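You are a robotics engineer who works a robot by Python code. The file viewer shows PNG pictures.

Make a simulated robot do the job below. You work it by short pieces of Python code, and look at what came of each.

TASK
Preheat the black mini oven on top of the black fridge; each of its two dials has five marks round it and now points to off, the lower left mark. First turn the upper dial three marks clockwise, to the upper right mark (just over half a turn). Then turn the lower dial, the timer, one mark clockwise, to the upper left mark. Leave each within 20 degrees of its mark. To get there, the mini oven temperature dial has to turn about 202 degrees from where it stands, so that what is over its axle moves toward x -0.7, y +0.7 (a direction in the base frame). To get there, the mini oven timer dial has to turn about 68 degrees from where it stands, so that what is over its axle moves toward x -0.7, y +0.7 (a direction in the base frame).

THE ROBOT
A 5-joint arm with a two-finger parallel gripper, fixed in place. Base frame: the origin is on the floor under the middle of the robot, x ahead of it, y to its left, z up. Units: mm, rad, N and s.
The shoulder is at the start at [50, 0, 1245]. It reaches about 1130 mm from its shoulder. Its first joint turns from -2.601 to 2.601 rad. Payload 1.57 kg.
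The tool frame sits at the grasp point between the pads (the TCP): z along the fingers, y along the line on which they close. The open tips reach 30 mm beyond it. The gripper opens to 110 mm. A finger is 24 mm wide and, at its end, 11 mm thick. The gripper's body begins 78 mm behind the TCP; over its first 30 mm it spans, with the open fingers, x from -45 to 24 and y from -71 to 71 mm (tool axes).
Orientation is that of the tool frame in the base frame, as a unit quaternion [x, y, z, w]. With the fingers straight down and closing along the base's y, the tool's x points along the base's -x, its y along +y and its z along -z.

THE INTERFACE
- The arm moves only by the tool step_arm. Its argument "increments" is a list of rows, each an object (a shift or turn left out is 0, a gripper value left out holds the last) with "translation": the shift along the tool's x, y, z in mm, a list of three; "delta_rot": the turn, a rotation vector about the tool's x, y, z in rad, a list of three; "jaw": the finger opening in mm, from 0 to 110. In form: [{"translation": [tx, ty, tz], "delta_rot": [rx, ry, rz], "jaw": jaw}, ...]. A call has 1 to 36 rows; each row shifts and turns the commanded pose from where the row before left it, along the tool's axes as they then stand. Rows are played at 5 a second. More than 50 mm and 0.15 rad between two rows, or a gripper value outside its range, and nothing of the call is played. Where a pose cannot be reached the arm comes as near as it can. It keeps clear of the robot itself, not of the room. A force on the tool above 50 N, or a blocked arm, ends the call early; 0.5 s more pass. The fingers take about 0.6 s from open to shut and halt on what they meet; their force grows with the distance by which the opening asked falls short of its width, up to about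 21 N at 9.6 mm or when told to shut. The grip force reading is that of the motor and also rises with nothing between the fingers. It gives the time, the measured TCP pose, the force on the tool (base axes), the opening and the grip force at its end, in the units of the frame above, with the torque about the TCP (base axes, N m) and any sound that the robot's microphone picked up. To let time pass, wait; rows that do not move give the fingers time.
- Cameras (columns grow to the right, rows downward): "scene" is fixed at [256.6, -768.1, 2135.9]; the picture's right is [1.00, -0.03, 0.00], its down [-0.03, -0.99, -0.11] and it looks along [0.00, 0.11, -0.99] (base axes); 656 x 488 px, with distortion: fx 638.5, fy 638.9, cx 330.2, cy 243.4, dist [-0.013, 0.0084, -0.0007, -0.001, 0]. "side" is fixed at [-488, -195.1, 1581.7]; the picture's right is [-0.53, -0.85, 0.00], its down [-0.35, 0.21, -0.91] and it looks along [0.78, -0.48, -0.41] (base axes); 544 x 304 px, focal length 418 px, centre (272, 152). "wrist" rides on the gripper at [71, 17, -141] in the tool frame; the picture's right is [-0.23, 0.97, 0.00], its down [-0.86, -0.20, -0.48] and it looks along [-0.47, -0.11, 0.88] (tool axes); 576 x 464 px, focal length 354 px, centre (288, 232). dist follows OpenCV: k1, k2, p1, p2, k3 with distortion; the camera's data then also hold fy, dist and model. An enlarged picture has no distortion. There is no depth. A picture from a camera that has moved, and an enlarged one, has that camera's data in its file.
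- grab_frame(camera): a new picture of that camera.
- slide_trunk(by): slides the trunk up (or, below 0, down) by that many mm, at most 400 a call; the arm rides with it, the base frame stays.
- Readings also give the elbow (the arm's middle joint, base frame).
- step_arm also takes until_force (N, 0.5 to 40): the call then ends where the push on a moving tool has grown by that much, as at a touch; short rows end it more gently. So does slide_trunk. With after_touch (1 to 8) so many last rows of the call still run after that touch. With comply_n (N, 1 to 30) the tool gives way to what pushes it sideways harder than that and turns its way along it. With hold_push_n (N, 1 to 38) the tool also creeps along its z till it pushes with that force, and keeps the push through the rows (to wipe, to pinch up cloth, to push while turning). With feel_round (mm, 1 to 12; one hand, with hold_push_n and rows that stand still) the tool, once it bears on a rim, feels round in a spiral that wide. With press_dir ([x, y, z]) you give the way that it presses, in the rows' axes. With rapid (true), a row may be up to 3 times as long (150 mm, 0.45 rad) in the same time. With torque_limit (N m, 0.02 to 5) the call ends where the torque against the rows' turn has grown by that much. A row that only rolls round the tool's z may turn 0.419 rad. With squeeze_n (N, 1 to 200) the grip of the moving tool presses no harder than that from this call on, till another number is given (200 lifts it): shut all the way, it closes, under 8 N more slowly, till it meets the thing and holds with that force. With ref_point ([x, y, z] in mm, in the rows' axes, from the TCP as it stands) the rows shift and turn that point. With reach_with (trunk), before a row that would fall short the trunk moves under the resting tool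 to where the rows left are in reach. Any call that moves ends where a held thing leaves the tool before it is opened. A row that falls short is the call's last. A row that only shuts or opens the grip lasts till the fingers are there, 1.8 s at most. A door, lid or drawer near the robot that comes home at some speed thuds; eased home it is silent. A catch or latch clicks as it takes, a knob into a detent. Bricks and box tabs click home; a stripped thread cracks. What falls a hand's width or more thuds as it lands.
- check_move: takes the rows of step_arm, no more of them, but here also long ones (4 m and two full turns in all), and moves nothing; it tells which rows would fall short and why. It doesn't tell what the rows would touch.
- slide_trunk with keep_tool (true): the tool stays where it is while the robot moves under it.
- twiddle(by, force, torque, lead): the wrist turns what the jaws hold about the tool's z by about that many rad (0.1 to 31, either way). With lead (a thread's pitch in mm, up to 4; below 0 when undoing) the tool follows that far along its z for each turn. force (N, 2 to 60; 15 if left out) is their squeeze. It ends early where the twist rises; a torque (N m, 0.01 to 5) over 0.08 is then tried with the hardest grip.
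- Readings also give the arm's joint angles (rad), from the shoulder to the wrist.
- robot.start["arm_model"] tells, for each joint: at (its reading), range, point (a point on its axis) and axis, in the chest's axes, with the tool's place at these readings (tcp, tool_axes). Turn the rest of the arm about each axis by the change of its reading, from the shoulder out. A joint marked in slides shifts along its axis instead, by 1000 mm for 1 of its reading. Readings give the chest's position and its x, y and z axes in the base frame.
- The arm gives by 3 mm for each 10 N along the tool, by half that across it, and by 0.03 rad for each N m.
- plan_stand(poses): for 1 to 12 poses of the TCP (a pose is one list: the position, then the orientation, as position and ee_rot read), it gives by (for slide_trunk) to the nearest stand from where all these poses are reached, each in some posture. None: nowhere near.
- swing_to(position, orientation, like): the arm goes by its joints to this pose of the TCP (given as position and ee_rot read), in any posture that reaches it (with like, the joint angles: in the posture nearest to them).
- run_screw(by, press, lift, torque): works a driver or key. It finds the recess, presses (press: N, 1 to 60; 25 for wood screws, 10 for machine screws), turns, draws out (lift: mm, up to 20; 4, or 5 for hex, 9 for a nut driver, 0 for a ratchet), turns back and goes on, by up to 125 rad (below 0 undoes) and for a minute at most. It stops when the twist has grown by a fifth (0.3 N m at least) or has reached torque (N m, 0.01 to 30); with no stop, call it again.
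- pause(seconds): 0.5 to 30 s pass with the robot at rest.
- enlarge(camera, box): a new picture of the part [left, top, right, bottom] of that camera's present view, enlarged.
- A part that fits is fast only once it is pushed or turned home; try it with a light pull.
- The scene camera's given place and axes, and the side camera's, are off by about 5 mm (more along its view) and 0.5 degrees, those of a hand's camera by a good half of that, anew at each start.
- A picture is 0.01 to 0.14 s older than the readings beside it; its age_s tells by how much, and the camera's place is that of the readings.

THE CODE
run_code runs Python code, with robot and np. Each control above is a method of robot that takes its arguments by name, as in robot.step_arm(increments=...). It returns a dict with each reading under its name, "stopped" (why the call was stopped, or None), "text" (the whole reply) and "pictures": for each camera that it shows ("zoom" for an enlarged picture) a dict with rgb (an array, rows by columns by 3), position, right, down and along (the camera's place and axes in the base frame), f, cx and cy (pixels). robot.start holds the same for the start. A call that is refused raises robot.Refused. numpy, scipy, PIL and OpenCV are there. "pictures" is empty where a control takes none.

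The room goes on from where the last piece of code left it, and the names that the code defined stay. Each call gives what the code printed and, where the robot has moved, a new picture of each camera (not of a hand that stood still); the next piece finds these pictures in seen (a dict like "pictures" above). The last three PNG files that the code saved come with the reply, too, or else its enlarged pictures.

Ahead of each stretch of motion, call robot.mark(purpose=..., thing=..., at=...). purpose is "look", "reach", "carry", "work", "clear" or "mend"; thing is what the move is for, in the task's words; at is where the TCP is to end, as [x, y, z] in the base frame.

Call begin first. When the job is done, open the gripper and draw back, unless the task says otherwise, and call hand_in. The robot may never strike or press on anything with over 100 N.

Request:
begin()

```text
The code runs in /workdir/runs/start0.
clock: 0.0
position: [727.7, -366.2, 1006.7]
ee_rot: [-0.001, 1.0, 0.0, 0.001]
contact_force: [0.7, 1.1, 0.1]
torque: [0.03, -0.03, 0.01]
finger_gap: 110.0
gripper_force: 0.1
joint angles: [0.494, 0.0, 0.0, 0.251, 0.0, -1.571, -0.494]
elbow: [640.6, -317.6, 1244.8]
trunk travel left (down, up): [-740.0, 230.0]
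chest position: [0.7, 0.3, 1245.2]
chest axes: [[1.0, 0.0, -0.0001], [0.0, 1.0, 0.0], [0.0001, 0.0, 1.0]]
at 0 s; pictures: scene, wrist, side
```

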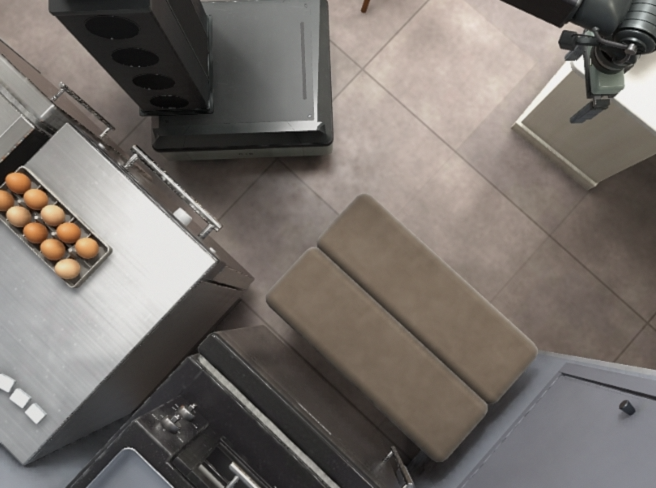

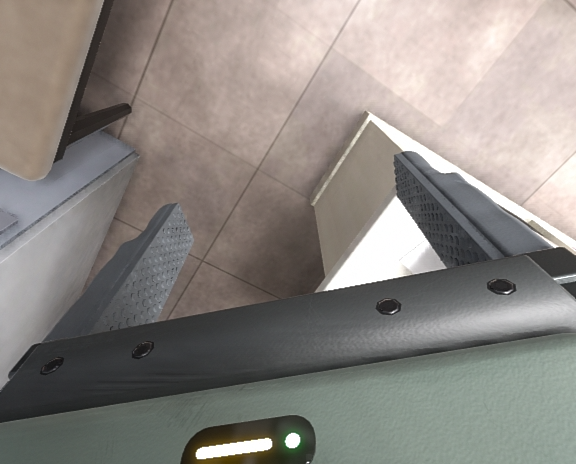

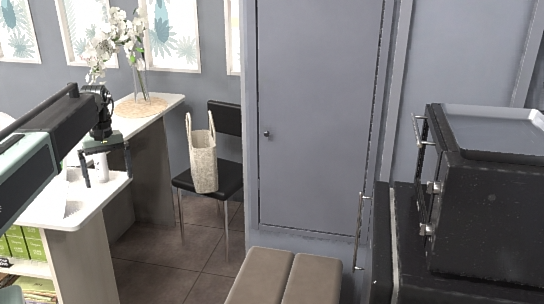

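```python
import json
s=robot.start
print(s.keys())
print(s['arm_model'])
print(s['text'])
for k,v in s['pictures'].items():
    print(k,{a:b for a,b in v.items() if a!='rgb'})
a=robot.enlarge(camera='scene',box=[110,370,270,488])
b=robot.enlarge(camera='side',box=[380,90,544,304])
```

```text
dict_keys(['stopped', 'text', 'clock', 'position', 'ee_rot', 'contact_force', 'torque', 'finger_gap', 'gripper_force', 'joint angles', 'elbow', 'trunk travel left (down, up)', 'chest position', 'chest axes', 'pictures', 'arm_model'])
{'at': [0.4948, 0.00017, 0.0, 0.25115, -0.00017, -1.5708, -0.49463], 'range': [[-2.56563, 2.56563], [0.0, 0.0], [0.0, 0.0], [0.0, 0.38397], [-2.86234, 2.86234], [-2.00713, 2.00713], [-3.00197, 3.00197]], 'point': [[49.9, 0.0, -109.8], [49.9, 0.0, 0.2], [401.9, -189.9, 0.2], [640.5, -318.7, 0.2], [640.5, -318.7, 0.2], [728.5, -366.1, 0.2], [728.5, -366.1, -64.8]], 'axis': [[0.0001, 0.0, -1.0], [0.0, 0.0, 0.0], [0.0, 0.0, 0.0], [0.8801, -0.4748, 0.0001], [0.8801, -0.4748, 0.0001], [-0.4748, -0.8801, 0.0001], [0.0001, -0.0001, -1.0]], 'slides': [False, False, False, True, False, False, False], 'tcp': [728.6, -366.2, -237.8], 'tool_axes': [[-1.0, 0.0001, -0.0001], [0.0001, 1.0, -0.0001], [0.0001, -0.0001, -1.0]]}
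clock: 0.0
position: [727.7, -366.2, 1006.7]
ee_rot: [-0.001, 1.0, 0.0, 0.001]
contact_force: [0.7, 1.1, 0.1]
torque: [0.03, -0.03, 0.01]
finger_gap: 110.0
gripper_force: 0.1
joint angles: [0.494, 0.0, 0.0, 0.251, 0.0, -1.571, -0.494]
elbow: [640.6, -317.6, 1244.8]
trunk travel left (down, up): [-740.0, 230.0]
chest position: [0.7, 0.3, 1245.2]
chest axes: [[1.0, 0.0, -0.0001], [0.0, 1.0, 0.0], [0.0001, 0.0, 1.0]]
scene {'position': array([ 256.6, -768.1, 2135.9]), 'right': array([ 0.9995, -0.0317,  0.    ]), 'down': array([-0.0315, -0.9939, -0.1058]), 'along': array([ 0.0034,  0.1057, -0.9944]), 'f': 638.5, 'cx': 330.2, 'cy': 243.4, 'fy': 638.9, 'dist': array([-0.013 ,  0.0084, -0.0007, -0.001 ,  0.    ]), 'model': 'radial', 'age_s': 0.113}
wrist {'position': array([ 656.8, -349.4, 1146.6]), 'right': array([0.2277, 0.9737, 0.0015]), 'down': array([ 0.855 , -0.2006,  0.4782]), 'along': array([ 0.4658, -0.1077, -0.8783]), 'f': 353.9, 'cx': 288.0, 'cy': 232.0, 'age_s': 0.133}
side {'position': array([-488. , -195.1, 1581.7]), 'right': array([-0.5266, -0.8501,  0.    ]), 'down': array([-0.3462,  0.2145, -0.9133]), 'along': array([ 0.7764, -0.481 , -0.4072]), 'f': 417.6, 'cx': 272.0, 'cy': 152.0, 'age_s': 0.136}
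at 0 s; pictures: 002_zoom.png, 003_zoom.png
```

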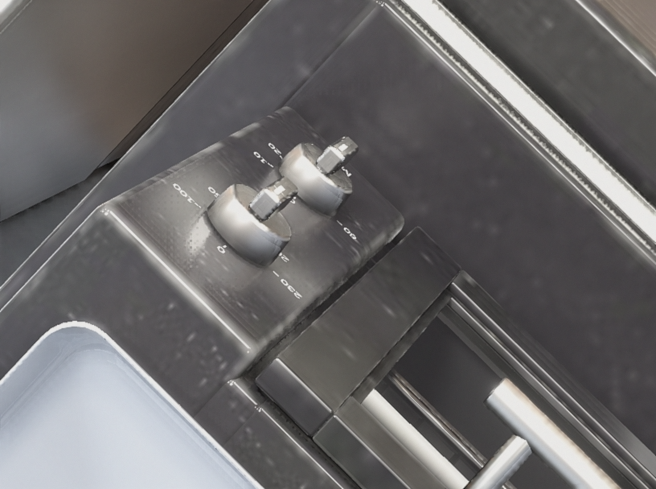

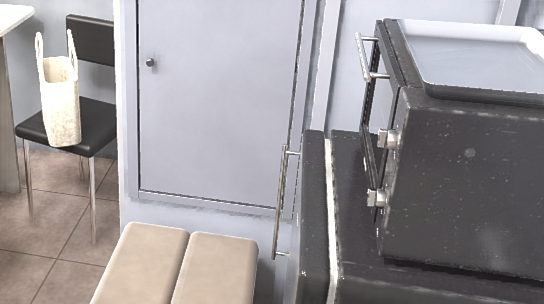

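```python
from PIL import Image
a=robot.enlarge(camera='scene',box=[145,392,210,442])['pictures']['zoom']
b=robot.enlarge(camera='side',box=[395,170,470,245])['pictures']['zoom']
for p in (a,b): print({k:v for k,v in p.items() if k!='rgb'}, p['rgb'].shape)
Image.fromarray(a['rgb']).resize((1312,976),Image.LANCZOS).save('a.png')
Image.fromarray(b['rgb']).resize((1632,912),Image.LANCZOS).save('b.png')
```

```text
{'position': array([ 256.6, -768.1, 2135.9]), 'right': array([ 0.9995, -0.0317,  0.    ]), 'down': array([-0.0315, -0.9939, -0.1058]), 'along': array([ 0.0034,  0.1057, -0.9944]), 'f': 6209.1, 'cx': 1814.4, 'cy': -1445.9, 'age_s': 0.113} (489, 656, 3)
{'position': array([-488. , -195.1, 1581.7]), 'right': array([-0.5266, -0.8501,  0.    ]), 'down': array([-0.3462,  0.2145, -0.9133]), 'along': array([ 0.7764, -0.481 , -0.4072]), 'f': 1692.7, 'cx': -378.6, 'cy': -73.0, 'age_s': 0.136} (304, 544, 3)
at 0 s; pictures: a.png, b.png
```

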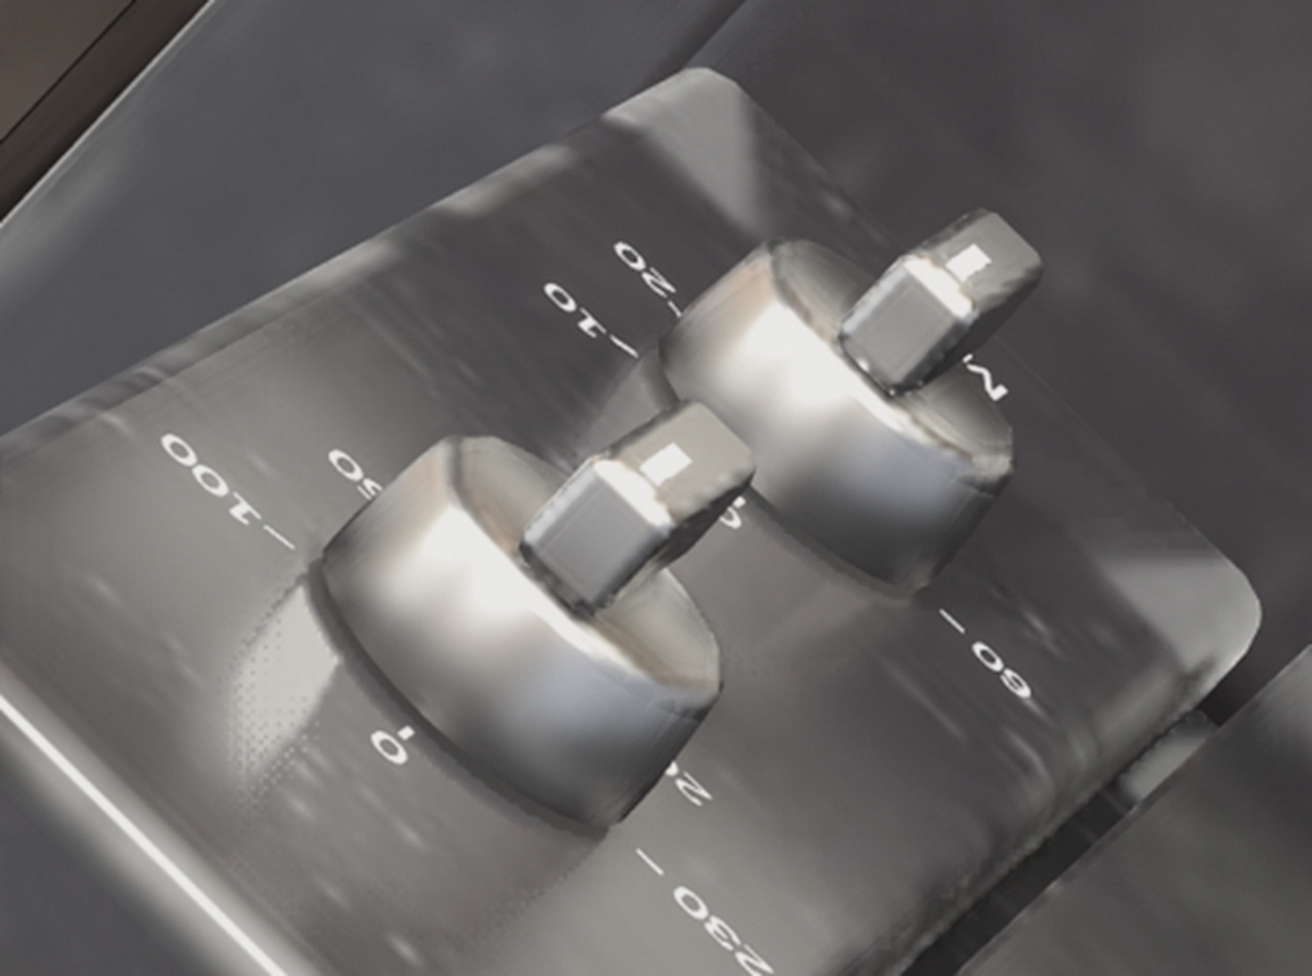

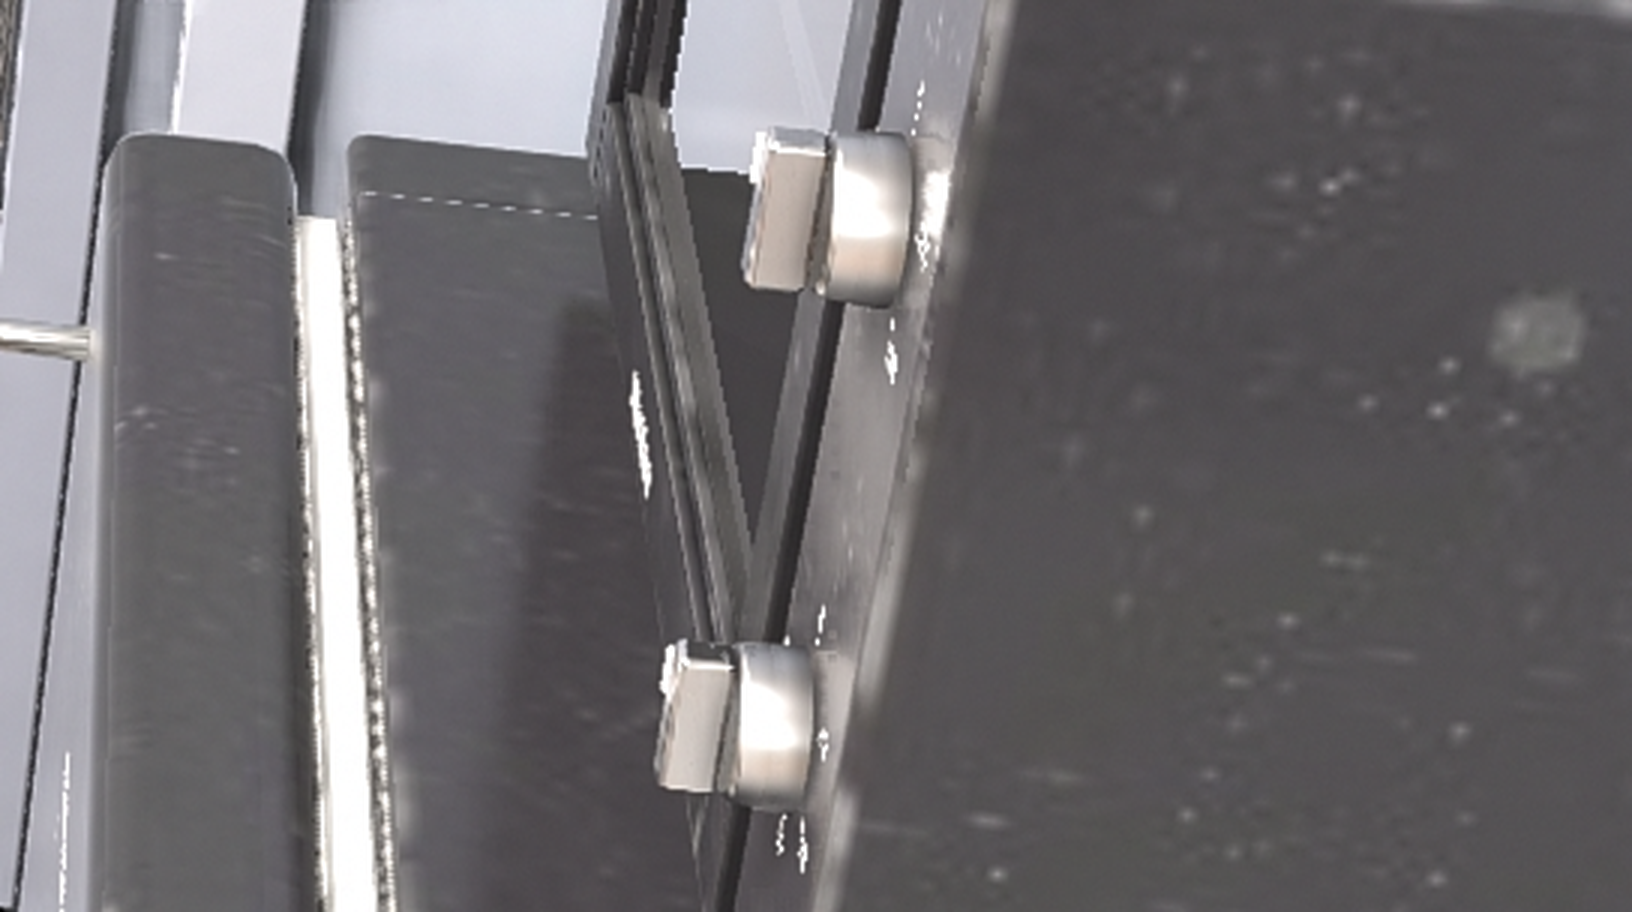

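```python
def ray(p,u,v):
    d=p['along']+p['right']*(u-p['cx'])/p['f']+p['down']*(v-p['cy'])/p.get('fy',p['f'])
    return np.array(p['position'],float),d/np.linalg.norm(d)
def tri(*rs):
    A=np.zeros((3,3));B=np.zeros(3)
    for o,d in rs:
        M=np.eye(3)-np.outer(d,d);A+=M;B+=M@o
    x=np.linalg.solve(A,B)
    return x,[np.linalg.norm(np.cross(x-o,d)) for o,d in rs]
def proj(p,X):
    d=np.array(X)-p['position'];z=d@p['along']
    return np.stack([p['cx']+p['f']*(d@p['right'])/z,p['cy']+p.get('fy',p['f'])*(d@p['down'])/z],-1)
np.set_printoptions(precision=3,suppress=True)
pairs={'up_mark':((667,463),(757,165)),'lo_mark':((968,262),(668,675)),
'up_bar_front_mid':((676,464),(757,205)),'lo_bar_front_mid':((975,262),(667,712)),
'up_topfrontR':((605,462),(772,150)),'lo_topfrontR':((912,262),(682,665)),
'up_0tick':((406,732),(917,122)),'up_100tick':((280,538),(926,240))}
P={}
for k,(x,y) in pairs.items():
    X,e=tri(ray(a,x[0]/2,x[1]/2),ray(b,y[0]/3,y[1]/3));P[k]=X;print(k,X,e)
c=robot.enlarge(camera='scene',box=[60,310,400,488])['pictures']['zoom']
d=robot.enlarge(camera='side',box=[330,90,544,304])['pictures']['zoom']
Image.fromarray(c['rgb']).resize((1312,976),Image.LANCZOS).save('a.png')
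Image.fromarray(d['rgb']).resize((1632,912),Image.LANCZOS).save('b.png')
print(c['rgb'].shape,d['rgb'].shape)
```

```text
up_mark [  21.69  -917.463 1142.838] [np.float64(1.91153095045172), np.float64(1.9115309504519924)]
lo_mark [  21.867 -917.741 1032.542] [np.float64(2.154889357726342), np.float64(2.154889357726345)]
up_bar_front_mid [  20.705 -918.575 1134.752] [np.float64(2.216267453184896), np.float64(2.21626745318494)]
lo_bar_front_mid [  20.969 -918.648 1024.358] [np.float64(2.481669009972493), np.float64(2.481669009972522)]
up_topfrontR [  18.192 -916.364 1147.851] [np.float64(2.071797005895233), np.float64(2.071797005895109)]
lo_topfrontR [  18.231 -916.756 1037.258] [np.float64(2.4189083995904967), np.float64(2.4189083995902076)]
up_0tick [   3.994 -935.587 1154.543] [np.float64(1.5550374898258397), np.float64(1.5550374898258554)]
up_100tick [  -9.786 -923.176 1140.478] [np.float64(1.1146832908827433), np.float64(1.114683290882582)]
(489, 656, 3) (304, 544, 3)
at 0 s; pictures: a.png, b.png
```

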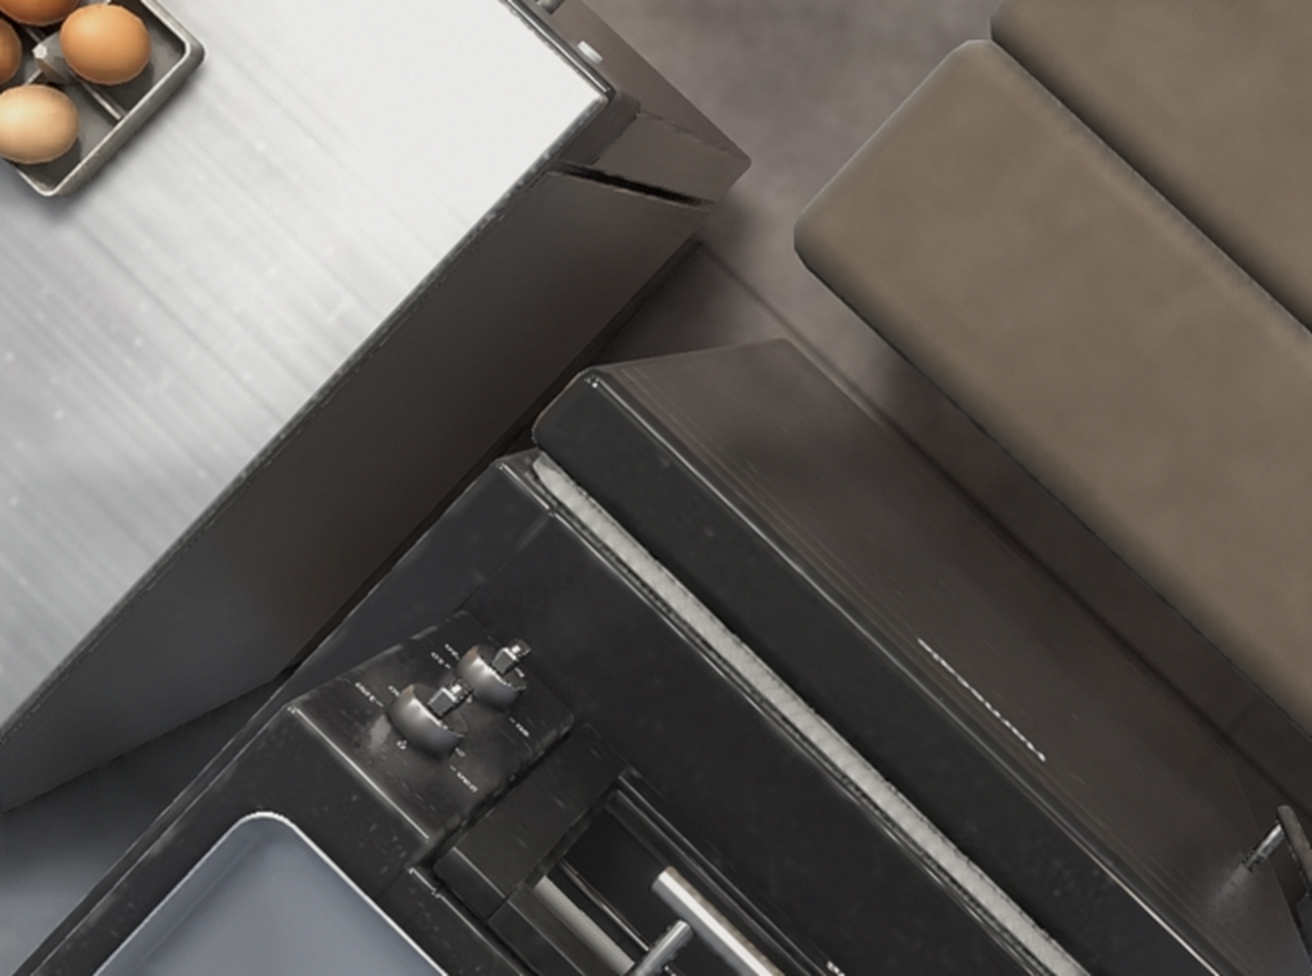

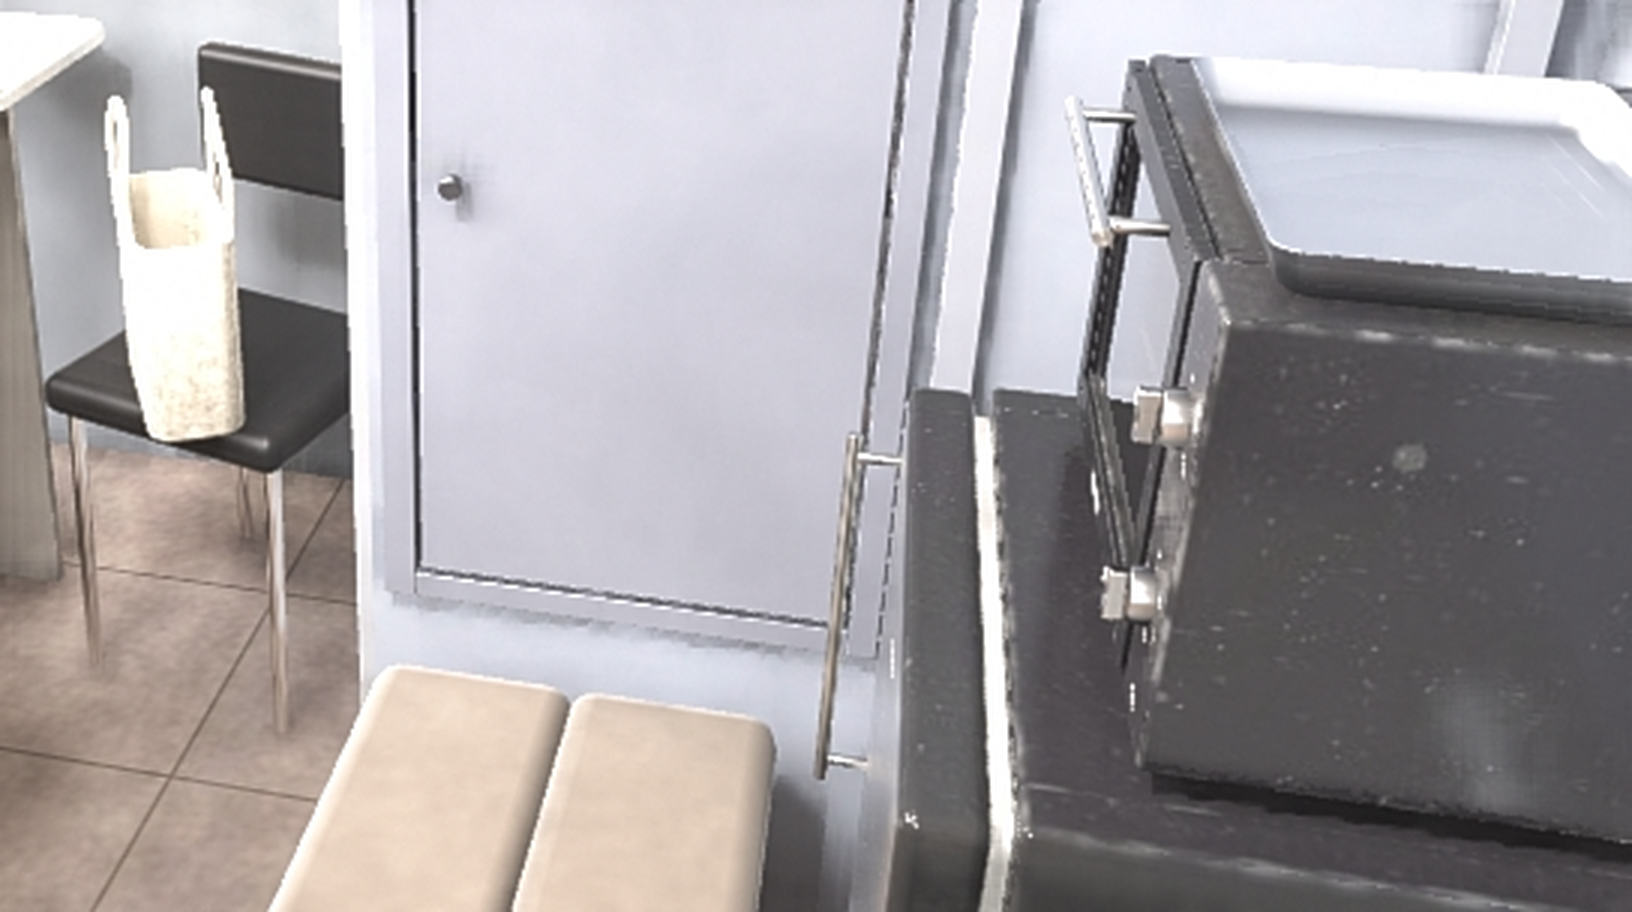

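```python
def onz(r,z):
    o,dd=r;return o+dd*(z-o[2])/dd[2]
pairs={'oven_corner':((291,709),(1228,322)),'handle_end':((662,879),(1102,238)),'fridge_door_corner':((592,381),(910,820)),
'oven_bot_corner':((466,612),(1142,768)),'panel_top_left':((428,840),(1208,265)),'fridge_body':((552,513),(1005,790))}
for k,(x,y) in pairs.items():
    X,e=tri(ray(c,x[0]/2,x[1]/2),ray(d,y[0]/3,y[1]/3));P[k]=X;print(k,X,e)
zf=P['fridge_door_corner'][2]
p1=onz(ray(c,606/2,385/2),zf);p2=onz(ray(c,1200/2,945/2),zf);v=p2-p1;print('fridge dir',np.degrees(np.arctan2(v[1],v[0])))
p1=onz(ray(c,556/2,510/2),zf);p2=onz(ray(c,1045/2,970/2),zf);v=p2-p1;print('fridge dir',np.degrees(np.arctan2(v[1],v[0])))
zo=P['oven_corner'][2]
p1=onz(ray(a,0/2,703/2),zo);p2=onz(ray(a,283/2,975/2),zo);v=p2-p1;print('oven dir',np.degrees(np.arctan2(v[1],v[0])))
zh=P['handle_end'][2]
p1=onz(ray(d,1102/3,238/3),zh);p2=onz(ray(d,1071/3,103/3),zh);v=p2-p1;print('handle dir',np.degrees(np.arctan2(v[1],v[0])),p1,p2)
p1=onz(ray(a,280/2,538/2),1142);p2=onz(ray(a,650/2,862/2),1142);v=p2-p1;print('ticks',np.degrees(np.arctan2(v[1],v[0])),p1,p2,np.linalg.norm(v))
p1=onz(ray(a,624/2,348/2),1032);p2=onz(ray(a,952/2,621/2),1032);v=p2-p1;print('ticks',np.degrees(np.arctan2(v[1],v[0])),p1,p2,np.linalg.norm(v))
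for nm,uv in dict(bar_top_bR=(522,545),bar_top_bL=(592,612),bar_top_fR=(598,457),bar_top_fL=(672,527)).items():
    print(nm,onz(ray(a,uv[0]/2,uv[1]/2),1149))
for nm,uv in dict(cyl_bR=(322,556),cyl_bL=(620,820),cyl_fR=(450,436),cyl_fL=(722,690)).items():
    print(nm,onz(ray(a,uv[0]/2,uv[1]/2),1134))
```

```text
oven_corner [ -24.03  -912.983 1207.138] [np.float64(1.668766613694832), np.float64(1.6687666136948474)]
handle_end [ 108.318 -983.021 1187.103] [np.float64(1.1869417822251427), np.float64(1.1869417822251536)]
fridge_door_corner [  34.894 -804.665  907.442] [np.float64(3.480827866190803), np.float64(3.480827866190802)]
oven_bot_corner [ -23.021 -913.178  936.586] [np.float64(1.061321258417916), np.float64(1.0613212584178426)]
panel_top_left [  25.697 -962.03  1206.747] [np.float64(1.0985926689116807), np.float64(1.098592668911719)]
fridge_body [  18.356 -865.184  913.165] [np.float64(7.30245015720209), np.float64(7.302450157201925)]
fridge dir -44.35209026650473
fridge dir -44.0856587770938
oven dir -44.15787622272752
handle dir -44.86857936870072 [ 108.682 -981.616 1187.103] [  279.21  -1151.363  1187.103]
ticks -41.68143814563373 [ -10.254 -923.705 1142.   ] [  18.505 -949.312 1142.   ] 38.50752325851348
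ticks -40.398334426696486 [  -9.831 -925.723 1032.   ] [  18.478 -949.815 1032.   ] 37.17265440617406
bar_top_bR [  10.402 -923.736 1149.   ]
bar_top_bL [  15.804 -928.988 1149.   ]
bar_top_fR [  16.338 -917.242 1149.   ]
bar_top_fL [  22.05  -922.739 1149.   ]
cyl_bR [  -9.098 -926.449 1134.   ]
cyl_bL [  14.251 -947.477 1134.   ]
cyl_fR [   1.027 -917.519 1134.   ]
cyl_fL [  22.337 -937.754 1134.   ]
at 0 s; pictures: none, as the robot has not moved
```

```python
from scipy.spatial.transform import Rotation as R, Slerp
ang=np.radians(45.7);n=np.array([np.cos(ang),np.sin(ang),0]);up=np.array([0,0,1.]);rt=np.cross(-n,up)
def ori(deg):
    return R.from_matrix(np.stack([up,np.cross(-n,up),-n],1))*R.from_rotvec([0,0,np.radians(deg)])
U=np.array([20.8,-918.3,1134.5]);L=np.array([20.8,-918.3,1024.3])
def pose(p,r): return [float(x) for x in list(p)+list(r.as_quat())]
print(robot.plan_stand(poses=[pose(U+n*110,ori(0)),pose(U+n*20,ori(0)),pose(U+n*20,ori(202))]))
print(robot.plan_stand(poses=[pose(L+n*60,ori(180)),pose(L+n*20,ori(180)),pose(L+n*20,ori(248))]))
def rows_from(ps,rs,jaws=None):
    out=[]
    for i in range(1,len(ps)):
        row={'translation':rs[i-1].inv().apply(ps[i]-ps[i-1]).tolist(),'delta_rot':(rs[i-1].inv()*rs[i]).as_rotvec().tolist()}
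        if jaws is not None: row['jaw']=float(jaws[i])
        out.append(row)
    return out
p0=np.array(s['position']);r0=R.from_quat(s['ee_rot'])
t=np.linspace(0,1,25);sl=Slerp([0,1],R.concatenate([r0,ori(0)]))
rows=rows_from([p0+(U+n*110-p0)*x for x in t],[sl(x) for x in t])
print((r0.inv()*ori(0)).magnitude())
print(robot.check_move(increments=rows)['text'])
e=robot.enlarge(camera='scene',box=[490,0,656,200])['pictures']['zoom']
f=robot.enlarge(camera='side',box=[20,70,200,240])['pictures']['zoom']
```

```text
{'stopped': None, 'text': 'by: None', 'by': None, 'pictures': {}}
{'stopped': None, 'text': 'by: None', 'by': None, 'pictures': {}}
1.7231616667364822
would fall short: row 1, 2, 7, 8, 9, 10, 11, 12, 13, 14, 15, 16, 17, 18, 19, 20, 21, 22, 23, 24 (row 1: the arm can't take that pose from this posture; short by 23.0 mm and 0.052 rad; no clear posture reaches the last pose from here; with reach_with the robot looks for a place from which the rows are in reach)
at 0 s; pictures: scene, wrist, side, 011_zoom.png, 012_zoom.png
```

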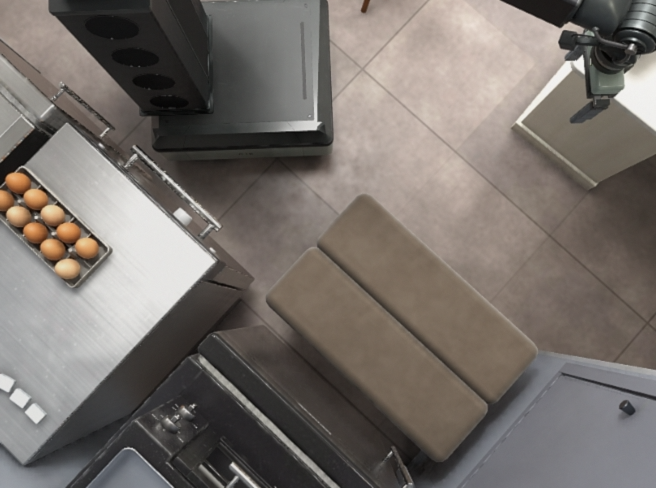

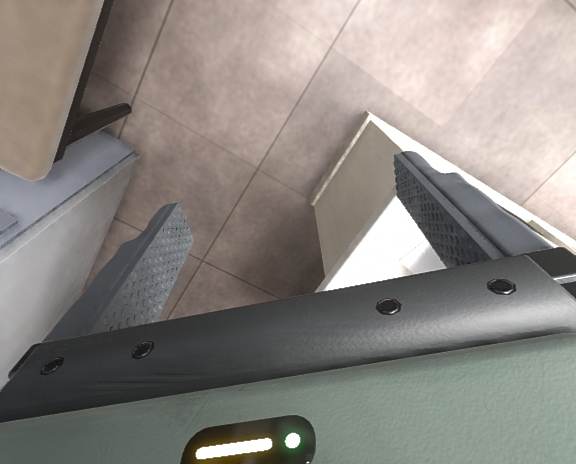

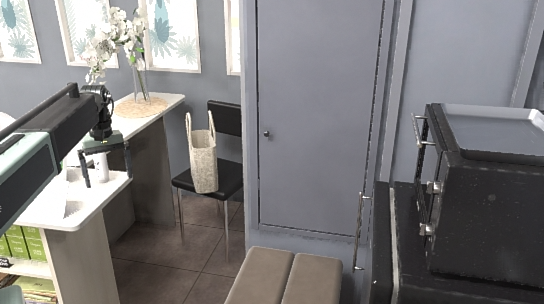

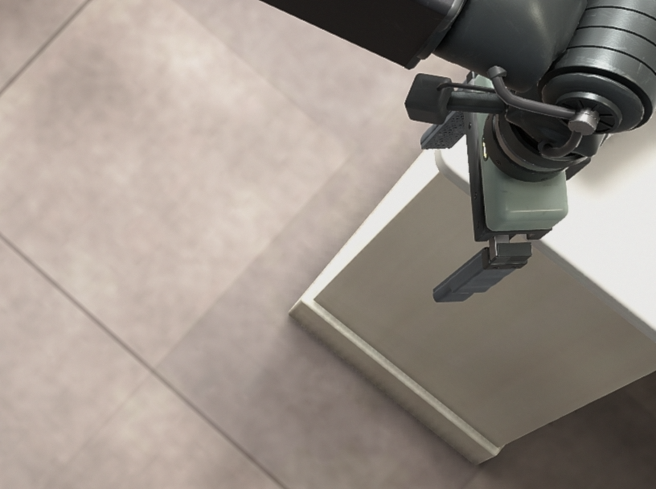

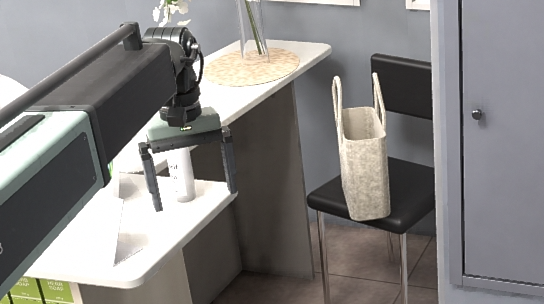

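```python
am=s['arm_model']
def fk(q,chest):
    Rm=np.eye(3);tv=np.zeros(3)
    for i in range(7):
        ax=np.array(am['axis'][i]);pt=np.array(am['point'][i]);dq=q[i]-am['at'][i]
        if np.linalg.norm(ax)<.5: continue
        ax=ax/np.linalg.norm(ax)
        if am['slides'][i]: Ri=np.eye(3);ti=ax*dq*1000
        else: Ri=R.from_rotvec(ax*dq).as_matrix();ti=pt-Ri@pt
        tv=Rm@ti+tv;Rm=Rm@Ri
    return Rm@np.array(am['tcp'])+tv+np.array(chest),R.from_matrix(Rm@np.array(am['tool_axes']).T)
from scipy.optimize import least_squares
def ik(p,r,q0,h0):
    def F(x):
        pp,rr=fk([x[0],0,0,x[1],x[2],x[3],x[4]],[0,0,x[5]*1000])
        return np.r_[(pp-p)/200,(rr.inv()*r).as_rotvec()]
    x=least_squares(F,[q0[0],q0[3],q0[4],q0[5],q0[6],h0/1000]).x
    return np.array([x[0],0,0,x[1],x[2],x[3],x[4]]),x[5]*1000
q0=np.array(am['at']);print(fk(q0,[0,0,1245]))
qg=[1.3,0,0,.2,-1.57,-1,-1.57]
for nm,p,r in [('pre',U+n*110,ori(0)),('g',U+n*20,ori(0)),('l',L+n*20,ori(0))]:
    print(nm,ik(p,r,qg,1135))
q1,h1=ik(U+n*110,ori(0),qg,1135)
for hh in (1245,1230,1215,1200,1180,1135):
    PP=[fk(q0+(q1-q0)*x,[0,0,1245+(hh-1245)*x]) for x in t]
    rows=rows_from([x[0] for x in PP],[x[1] for x in PP])
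    print(hh,robot.check_move(increments=rows)['text'])
for z in (1245,1235,1225,1200,1195,1145,1140,1135,1125,1045,1025):
    print(z,robot.plan_stand(poses=[pose(np.r_[(U+n*110)[:2],z],ori(0))])['text'],robot.plan_stand(poses=[pose(np.r_[(U+n*20)[:2],z],ori(0))])['text'],robot.plan_stand(poses=[pose(np.r_[(U+n*20)[:2],z],ori(202))])['text'])
```

```text
(array([ 728.6, -366.2, 1007.2]), Rotation.from_matrix(array([[-1.,  0.,  0.],
                            [ 0.,  1., -0.],
                            [-0., -0., -1.]])))
pre (array([ 1.261,  0.   ,  0.   ,  0.183, -1.571, -1.083, -1.571]), np.float64(1134.4882968442705))
g (array([ 1.368,  0.   ,  0.   ,  0.229, -1.571, -0.976, -1.571]), np.float64(1134.494025471013))
l (array([ 1.368,  0.   ,  0.   ,  0.229, -1.571, -0.976, -1.571]), np.float64(1024.2940254711277))
1245 every row is in reach
1230 would fall short: row 5, 7, 8, 9, 10, 11, 12, 13, 14, 15, 16, 17, 18, 19, 20, 21, 22, 23, 24 (row 5: the arm can't take that pose from this posture; short by 40.0 mm and 0.07 rad; no clear posture reaches the last pose from here; with reach_with the robot looks for a place from which the rows are in reach)
1215 would fall short: row 3, 5, 6, 7, 8, 9, 10, 11, 12, 13, 14, 15, 16, 17, 18, 19, 20, 21, 22, 23, 24 (row 3: the arm can't take that pose from this posture; short by 31.0 mm and 0.052 rad; no clear posture reaches the last pose from here; with reach_with the robot looks for a place from which the rows are in reach)
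1200 would fall short: row 2, 3, 4, 5, 6, 7, 8, 9, 10, 11, 12, 13, 14, 15, 16, 17, 18, 19, 20, 21, 22, 23, 24 (row 2: the arm can't take that pose from this posture; short by 10.0 mm and 0.017 rad; no clear posture reaches the last pose from here; it does with the tool turned by [0.14, -0.122, -0.192] rad about the base axes; with reach_with the robot looks for a place from which the rows are in reach)
1180 would fall short: row 2, 3, 4, 5, 6, 7, 8, 9, 10, 11, 12, 13, 14, 15, 16, 17, 18, 19, 20, 21, 22, 23, 24 (row 2: the arm can't take that pose from this posture; short by 40.0 mm and 0.07 rad; no clear posture reaches the last pose from here; with reach_with the robot looks for a place from which the rows are in reach)
1135 would fall short: row 1, 2, 3, 4, 5, 6, 7, 8, 9, 10, 11, 12, 13, 14, 15, 16, 17, 18, 19, 20, 21, 22, 23, 24 (row 1: the arm can't take that pose from this posture; short by 20.0 mm and 0.035 rad; no clear posture reaches the last pose from here; with reach_with the robot looks for a place from which the rows are in reach)
1245 by: 0.0 by: 0.0 by: 0.0
1235 by: None by: None by: None
1225 by: None by: None by: None
1200 by: None by: None by: None
1195 by: None by: None by: None
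1145 by: -100.0 by: -100.0 by: -100.0
1140 by: None by: None by: None
1135 by: None by: None by: None
1125 by: None by: None by: None
1045 by: -200.0 by: -200.0 by: -200.0
1025 by: None by: None by: None
at 0 s; pictures: scene, wrist, side
```

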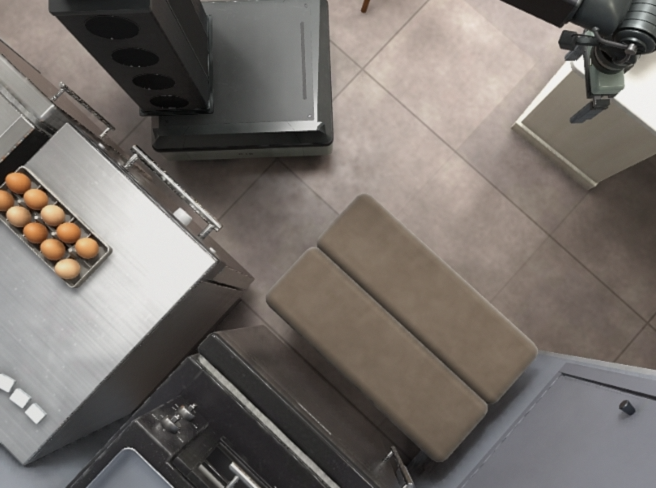

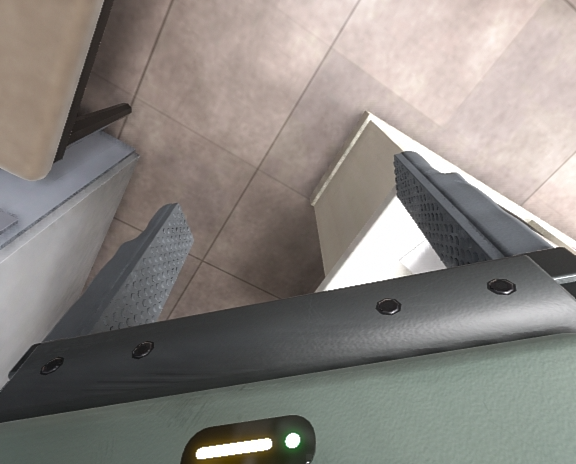

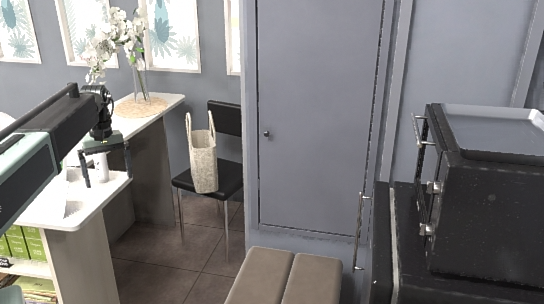

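```python
def ease(N):
    x=np.linspace(0,1,N+1);return x*x*(3-2*x)
q1,h1=ik(U+n*90,ori(0),qg,1135)
tt=ease(32)
PP=[fk(q0+(q1-q0)*x,[0,0,1245]) for x in tt]
ps=[x[0] for x in PP];rs=[x[1] for x in PP]
clear=[(p+r.apply([0,0,30])-P['oven_corner'])@n for p,r in PP]
print(np.round(clear))
rows=rows_from(ps,rs,110+(36-110)*tt)
print(max(np.linalg.norm(r['translation']) for r in rows),max(np.linalg.norm(r['delta_rot']) for r in rows))
ck=robot.check_move(increments=rows)['text'];print(ck)
assert min(clear)>75 and 'every row' in ck
robot.mark(purpose='reach',thing='mini oven temperature dial (upper)',at=(U+n*21).tolist())
m1=robot.step_arm(increments=rows);print(m1['text'])
w1=robot.grab_frame(camera='wrist')['pictures']['wrist']
Image.fromarray(w1['rgb']).resize((1152,928),Image.LANCZOS).save('a.png')
print(proj(w1,U),proj(w1,L))
```

```text
[917. 914. 906. 893. 875. 853. 826. 796. 762. 725. 685. 644. 601. 558.
 514. 471. 428. 387. 348. 312. 278. 247. 218. 193. 170. 151. 134. 120.
 108.  99.  93.  89.  88.]
43.40894129755671 0.09117503600387974
every row is in reach
clock: 6.8
position: [83.9, -854.8, 1244.2]
ee_rot: [0.273, -0.652, 0.274, 0.652]
contact_force: [-0.7, -0.2, -0.5]
torque: [-0.05, 0.0, 0.01]
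finger_gap: 36.3
gripper_force: 0.2
joint angles: [1.285, 0.0, 0.0, 0.194, -1.573, -1.063, -1.569]
elbow: [221.9, -586.6, 1246.7]
joints allow a turn about the tool's z of: [4.538, -1.396]
trunk travel left (down, up): [-740.0, 230.0]
chest position: [0.7, 0.2, 1244.7]
chest axes: [[1.0, 0.0, -0.0001], [0.0, 1.0, 0.0001], [0.0001, -0.0001, 1.0]]
[318.405 290.718] [340.177 379.781]
at 7 s; pictures: scene, wrist, side, a.png
```

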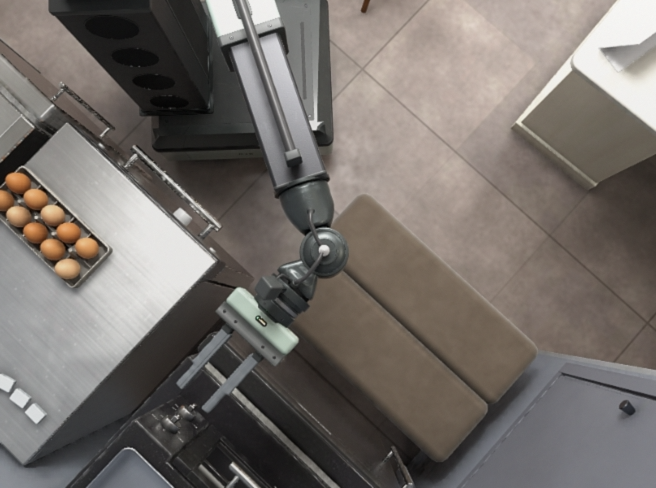

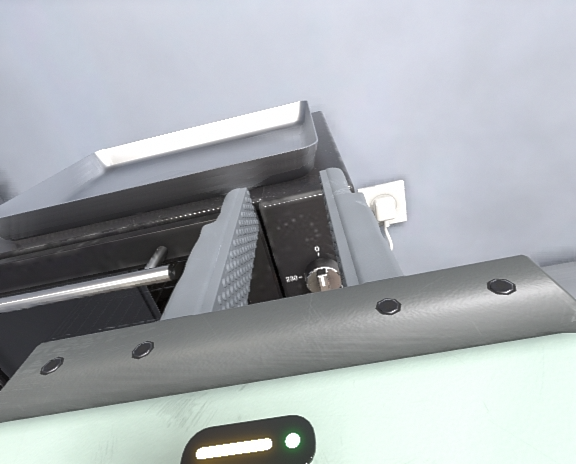

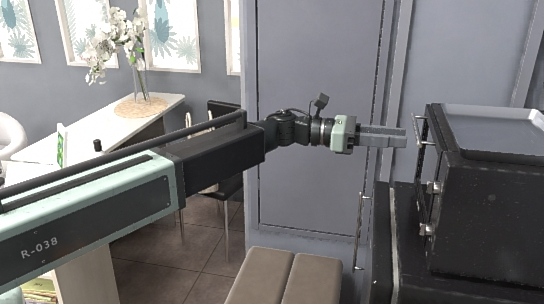

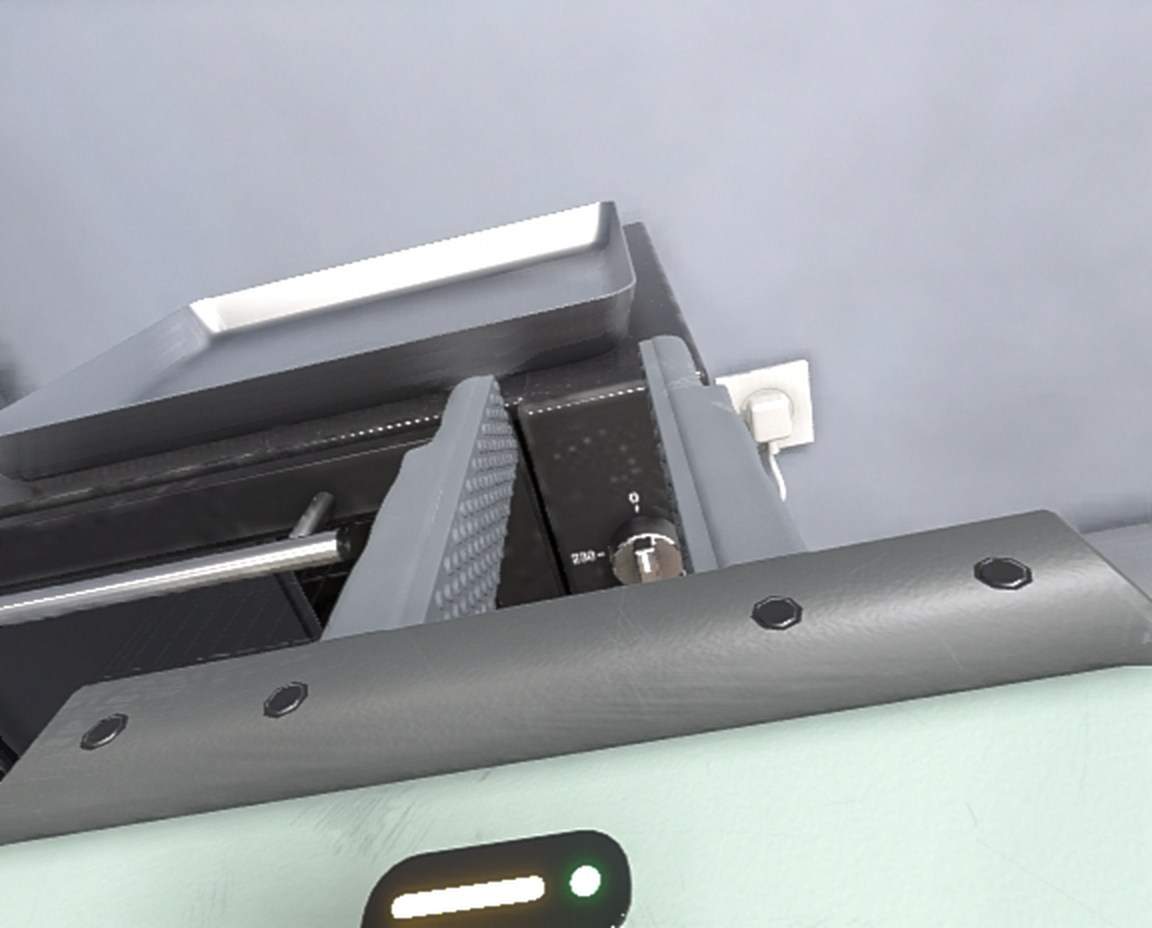

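```python
def zoom(cam,box,fn,k=2):
    z=robot.enlarge(camera=cam,box=box)['pictures']['zoom']
    h,w=z['rgb'].shape[:2]
    Image.fromarray(z['rgb']).resize((w*k,h*k),Image.LANCZOS).save(fn);z['k']=k
    return z
zw1=zoom('wrist',[275,230,365,302],'a.png')
zs1=zoom('scene',[150,355,250,440],'b.png')
zd1=zoom('side',[365,115,455,200],'c.png',3)
pT=np.array(m1['position']);rT=R.from_quat(m1['ee_rot'])
for y in (-18.15,18.15):
    for x in (-12,0,12):
        X=pT+rT.apply([x,y,30]);print(x,y,proj(zs1,X)*2,proj(zd1,X)*3,proj(w1,X)*2)
```

```text
-12 -18.15 [687.624 551.008] [771.515 274.973] [518.494 451.629]
0 -18.15 [667.596 565.243] [779.208 220.314] [506.499 412.769]
12 -18.15 [647.013 579.872] [786.985 165.062] [493.775 371.547]
-12 18.15 [472.051 343.994] [783.586 344.032] [648.653 424.237]
0 18.15 [449.147 355.366] [791.63  287.743] [640.322 383.718]
12 18.15 [425.611 367.053] [799.765 230.822] [631.474 340.681]
at 7 s; pictures: a.png, b.png, c.png
```

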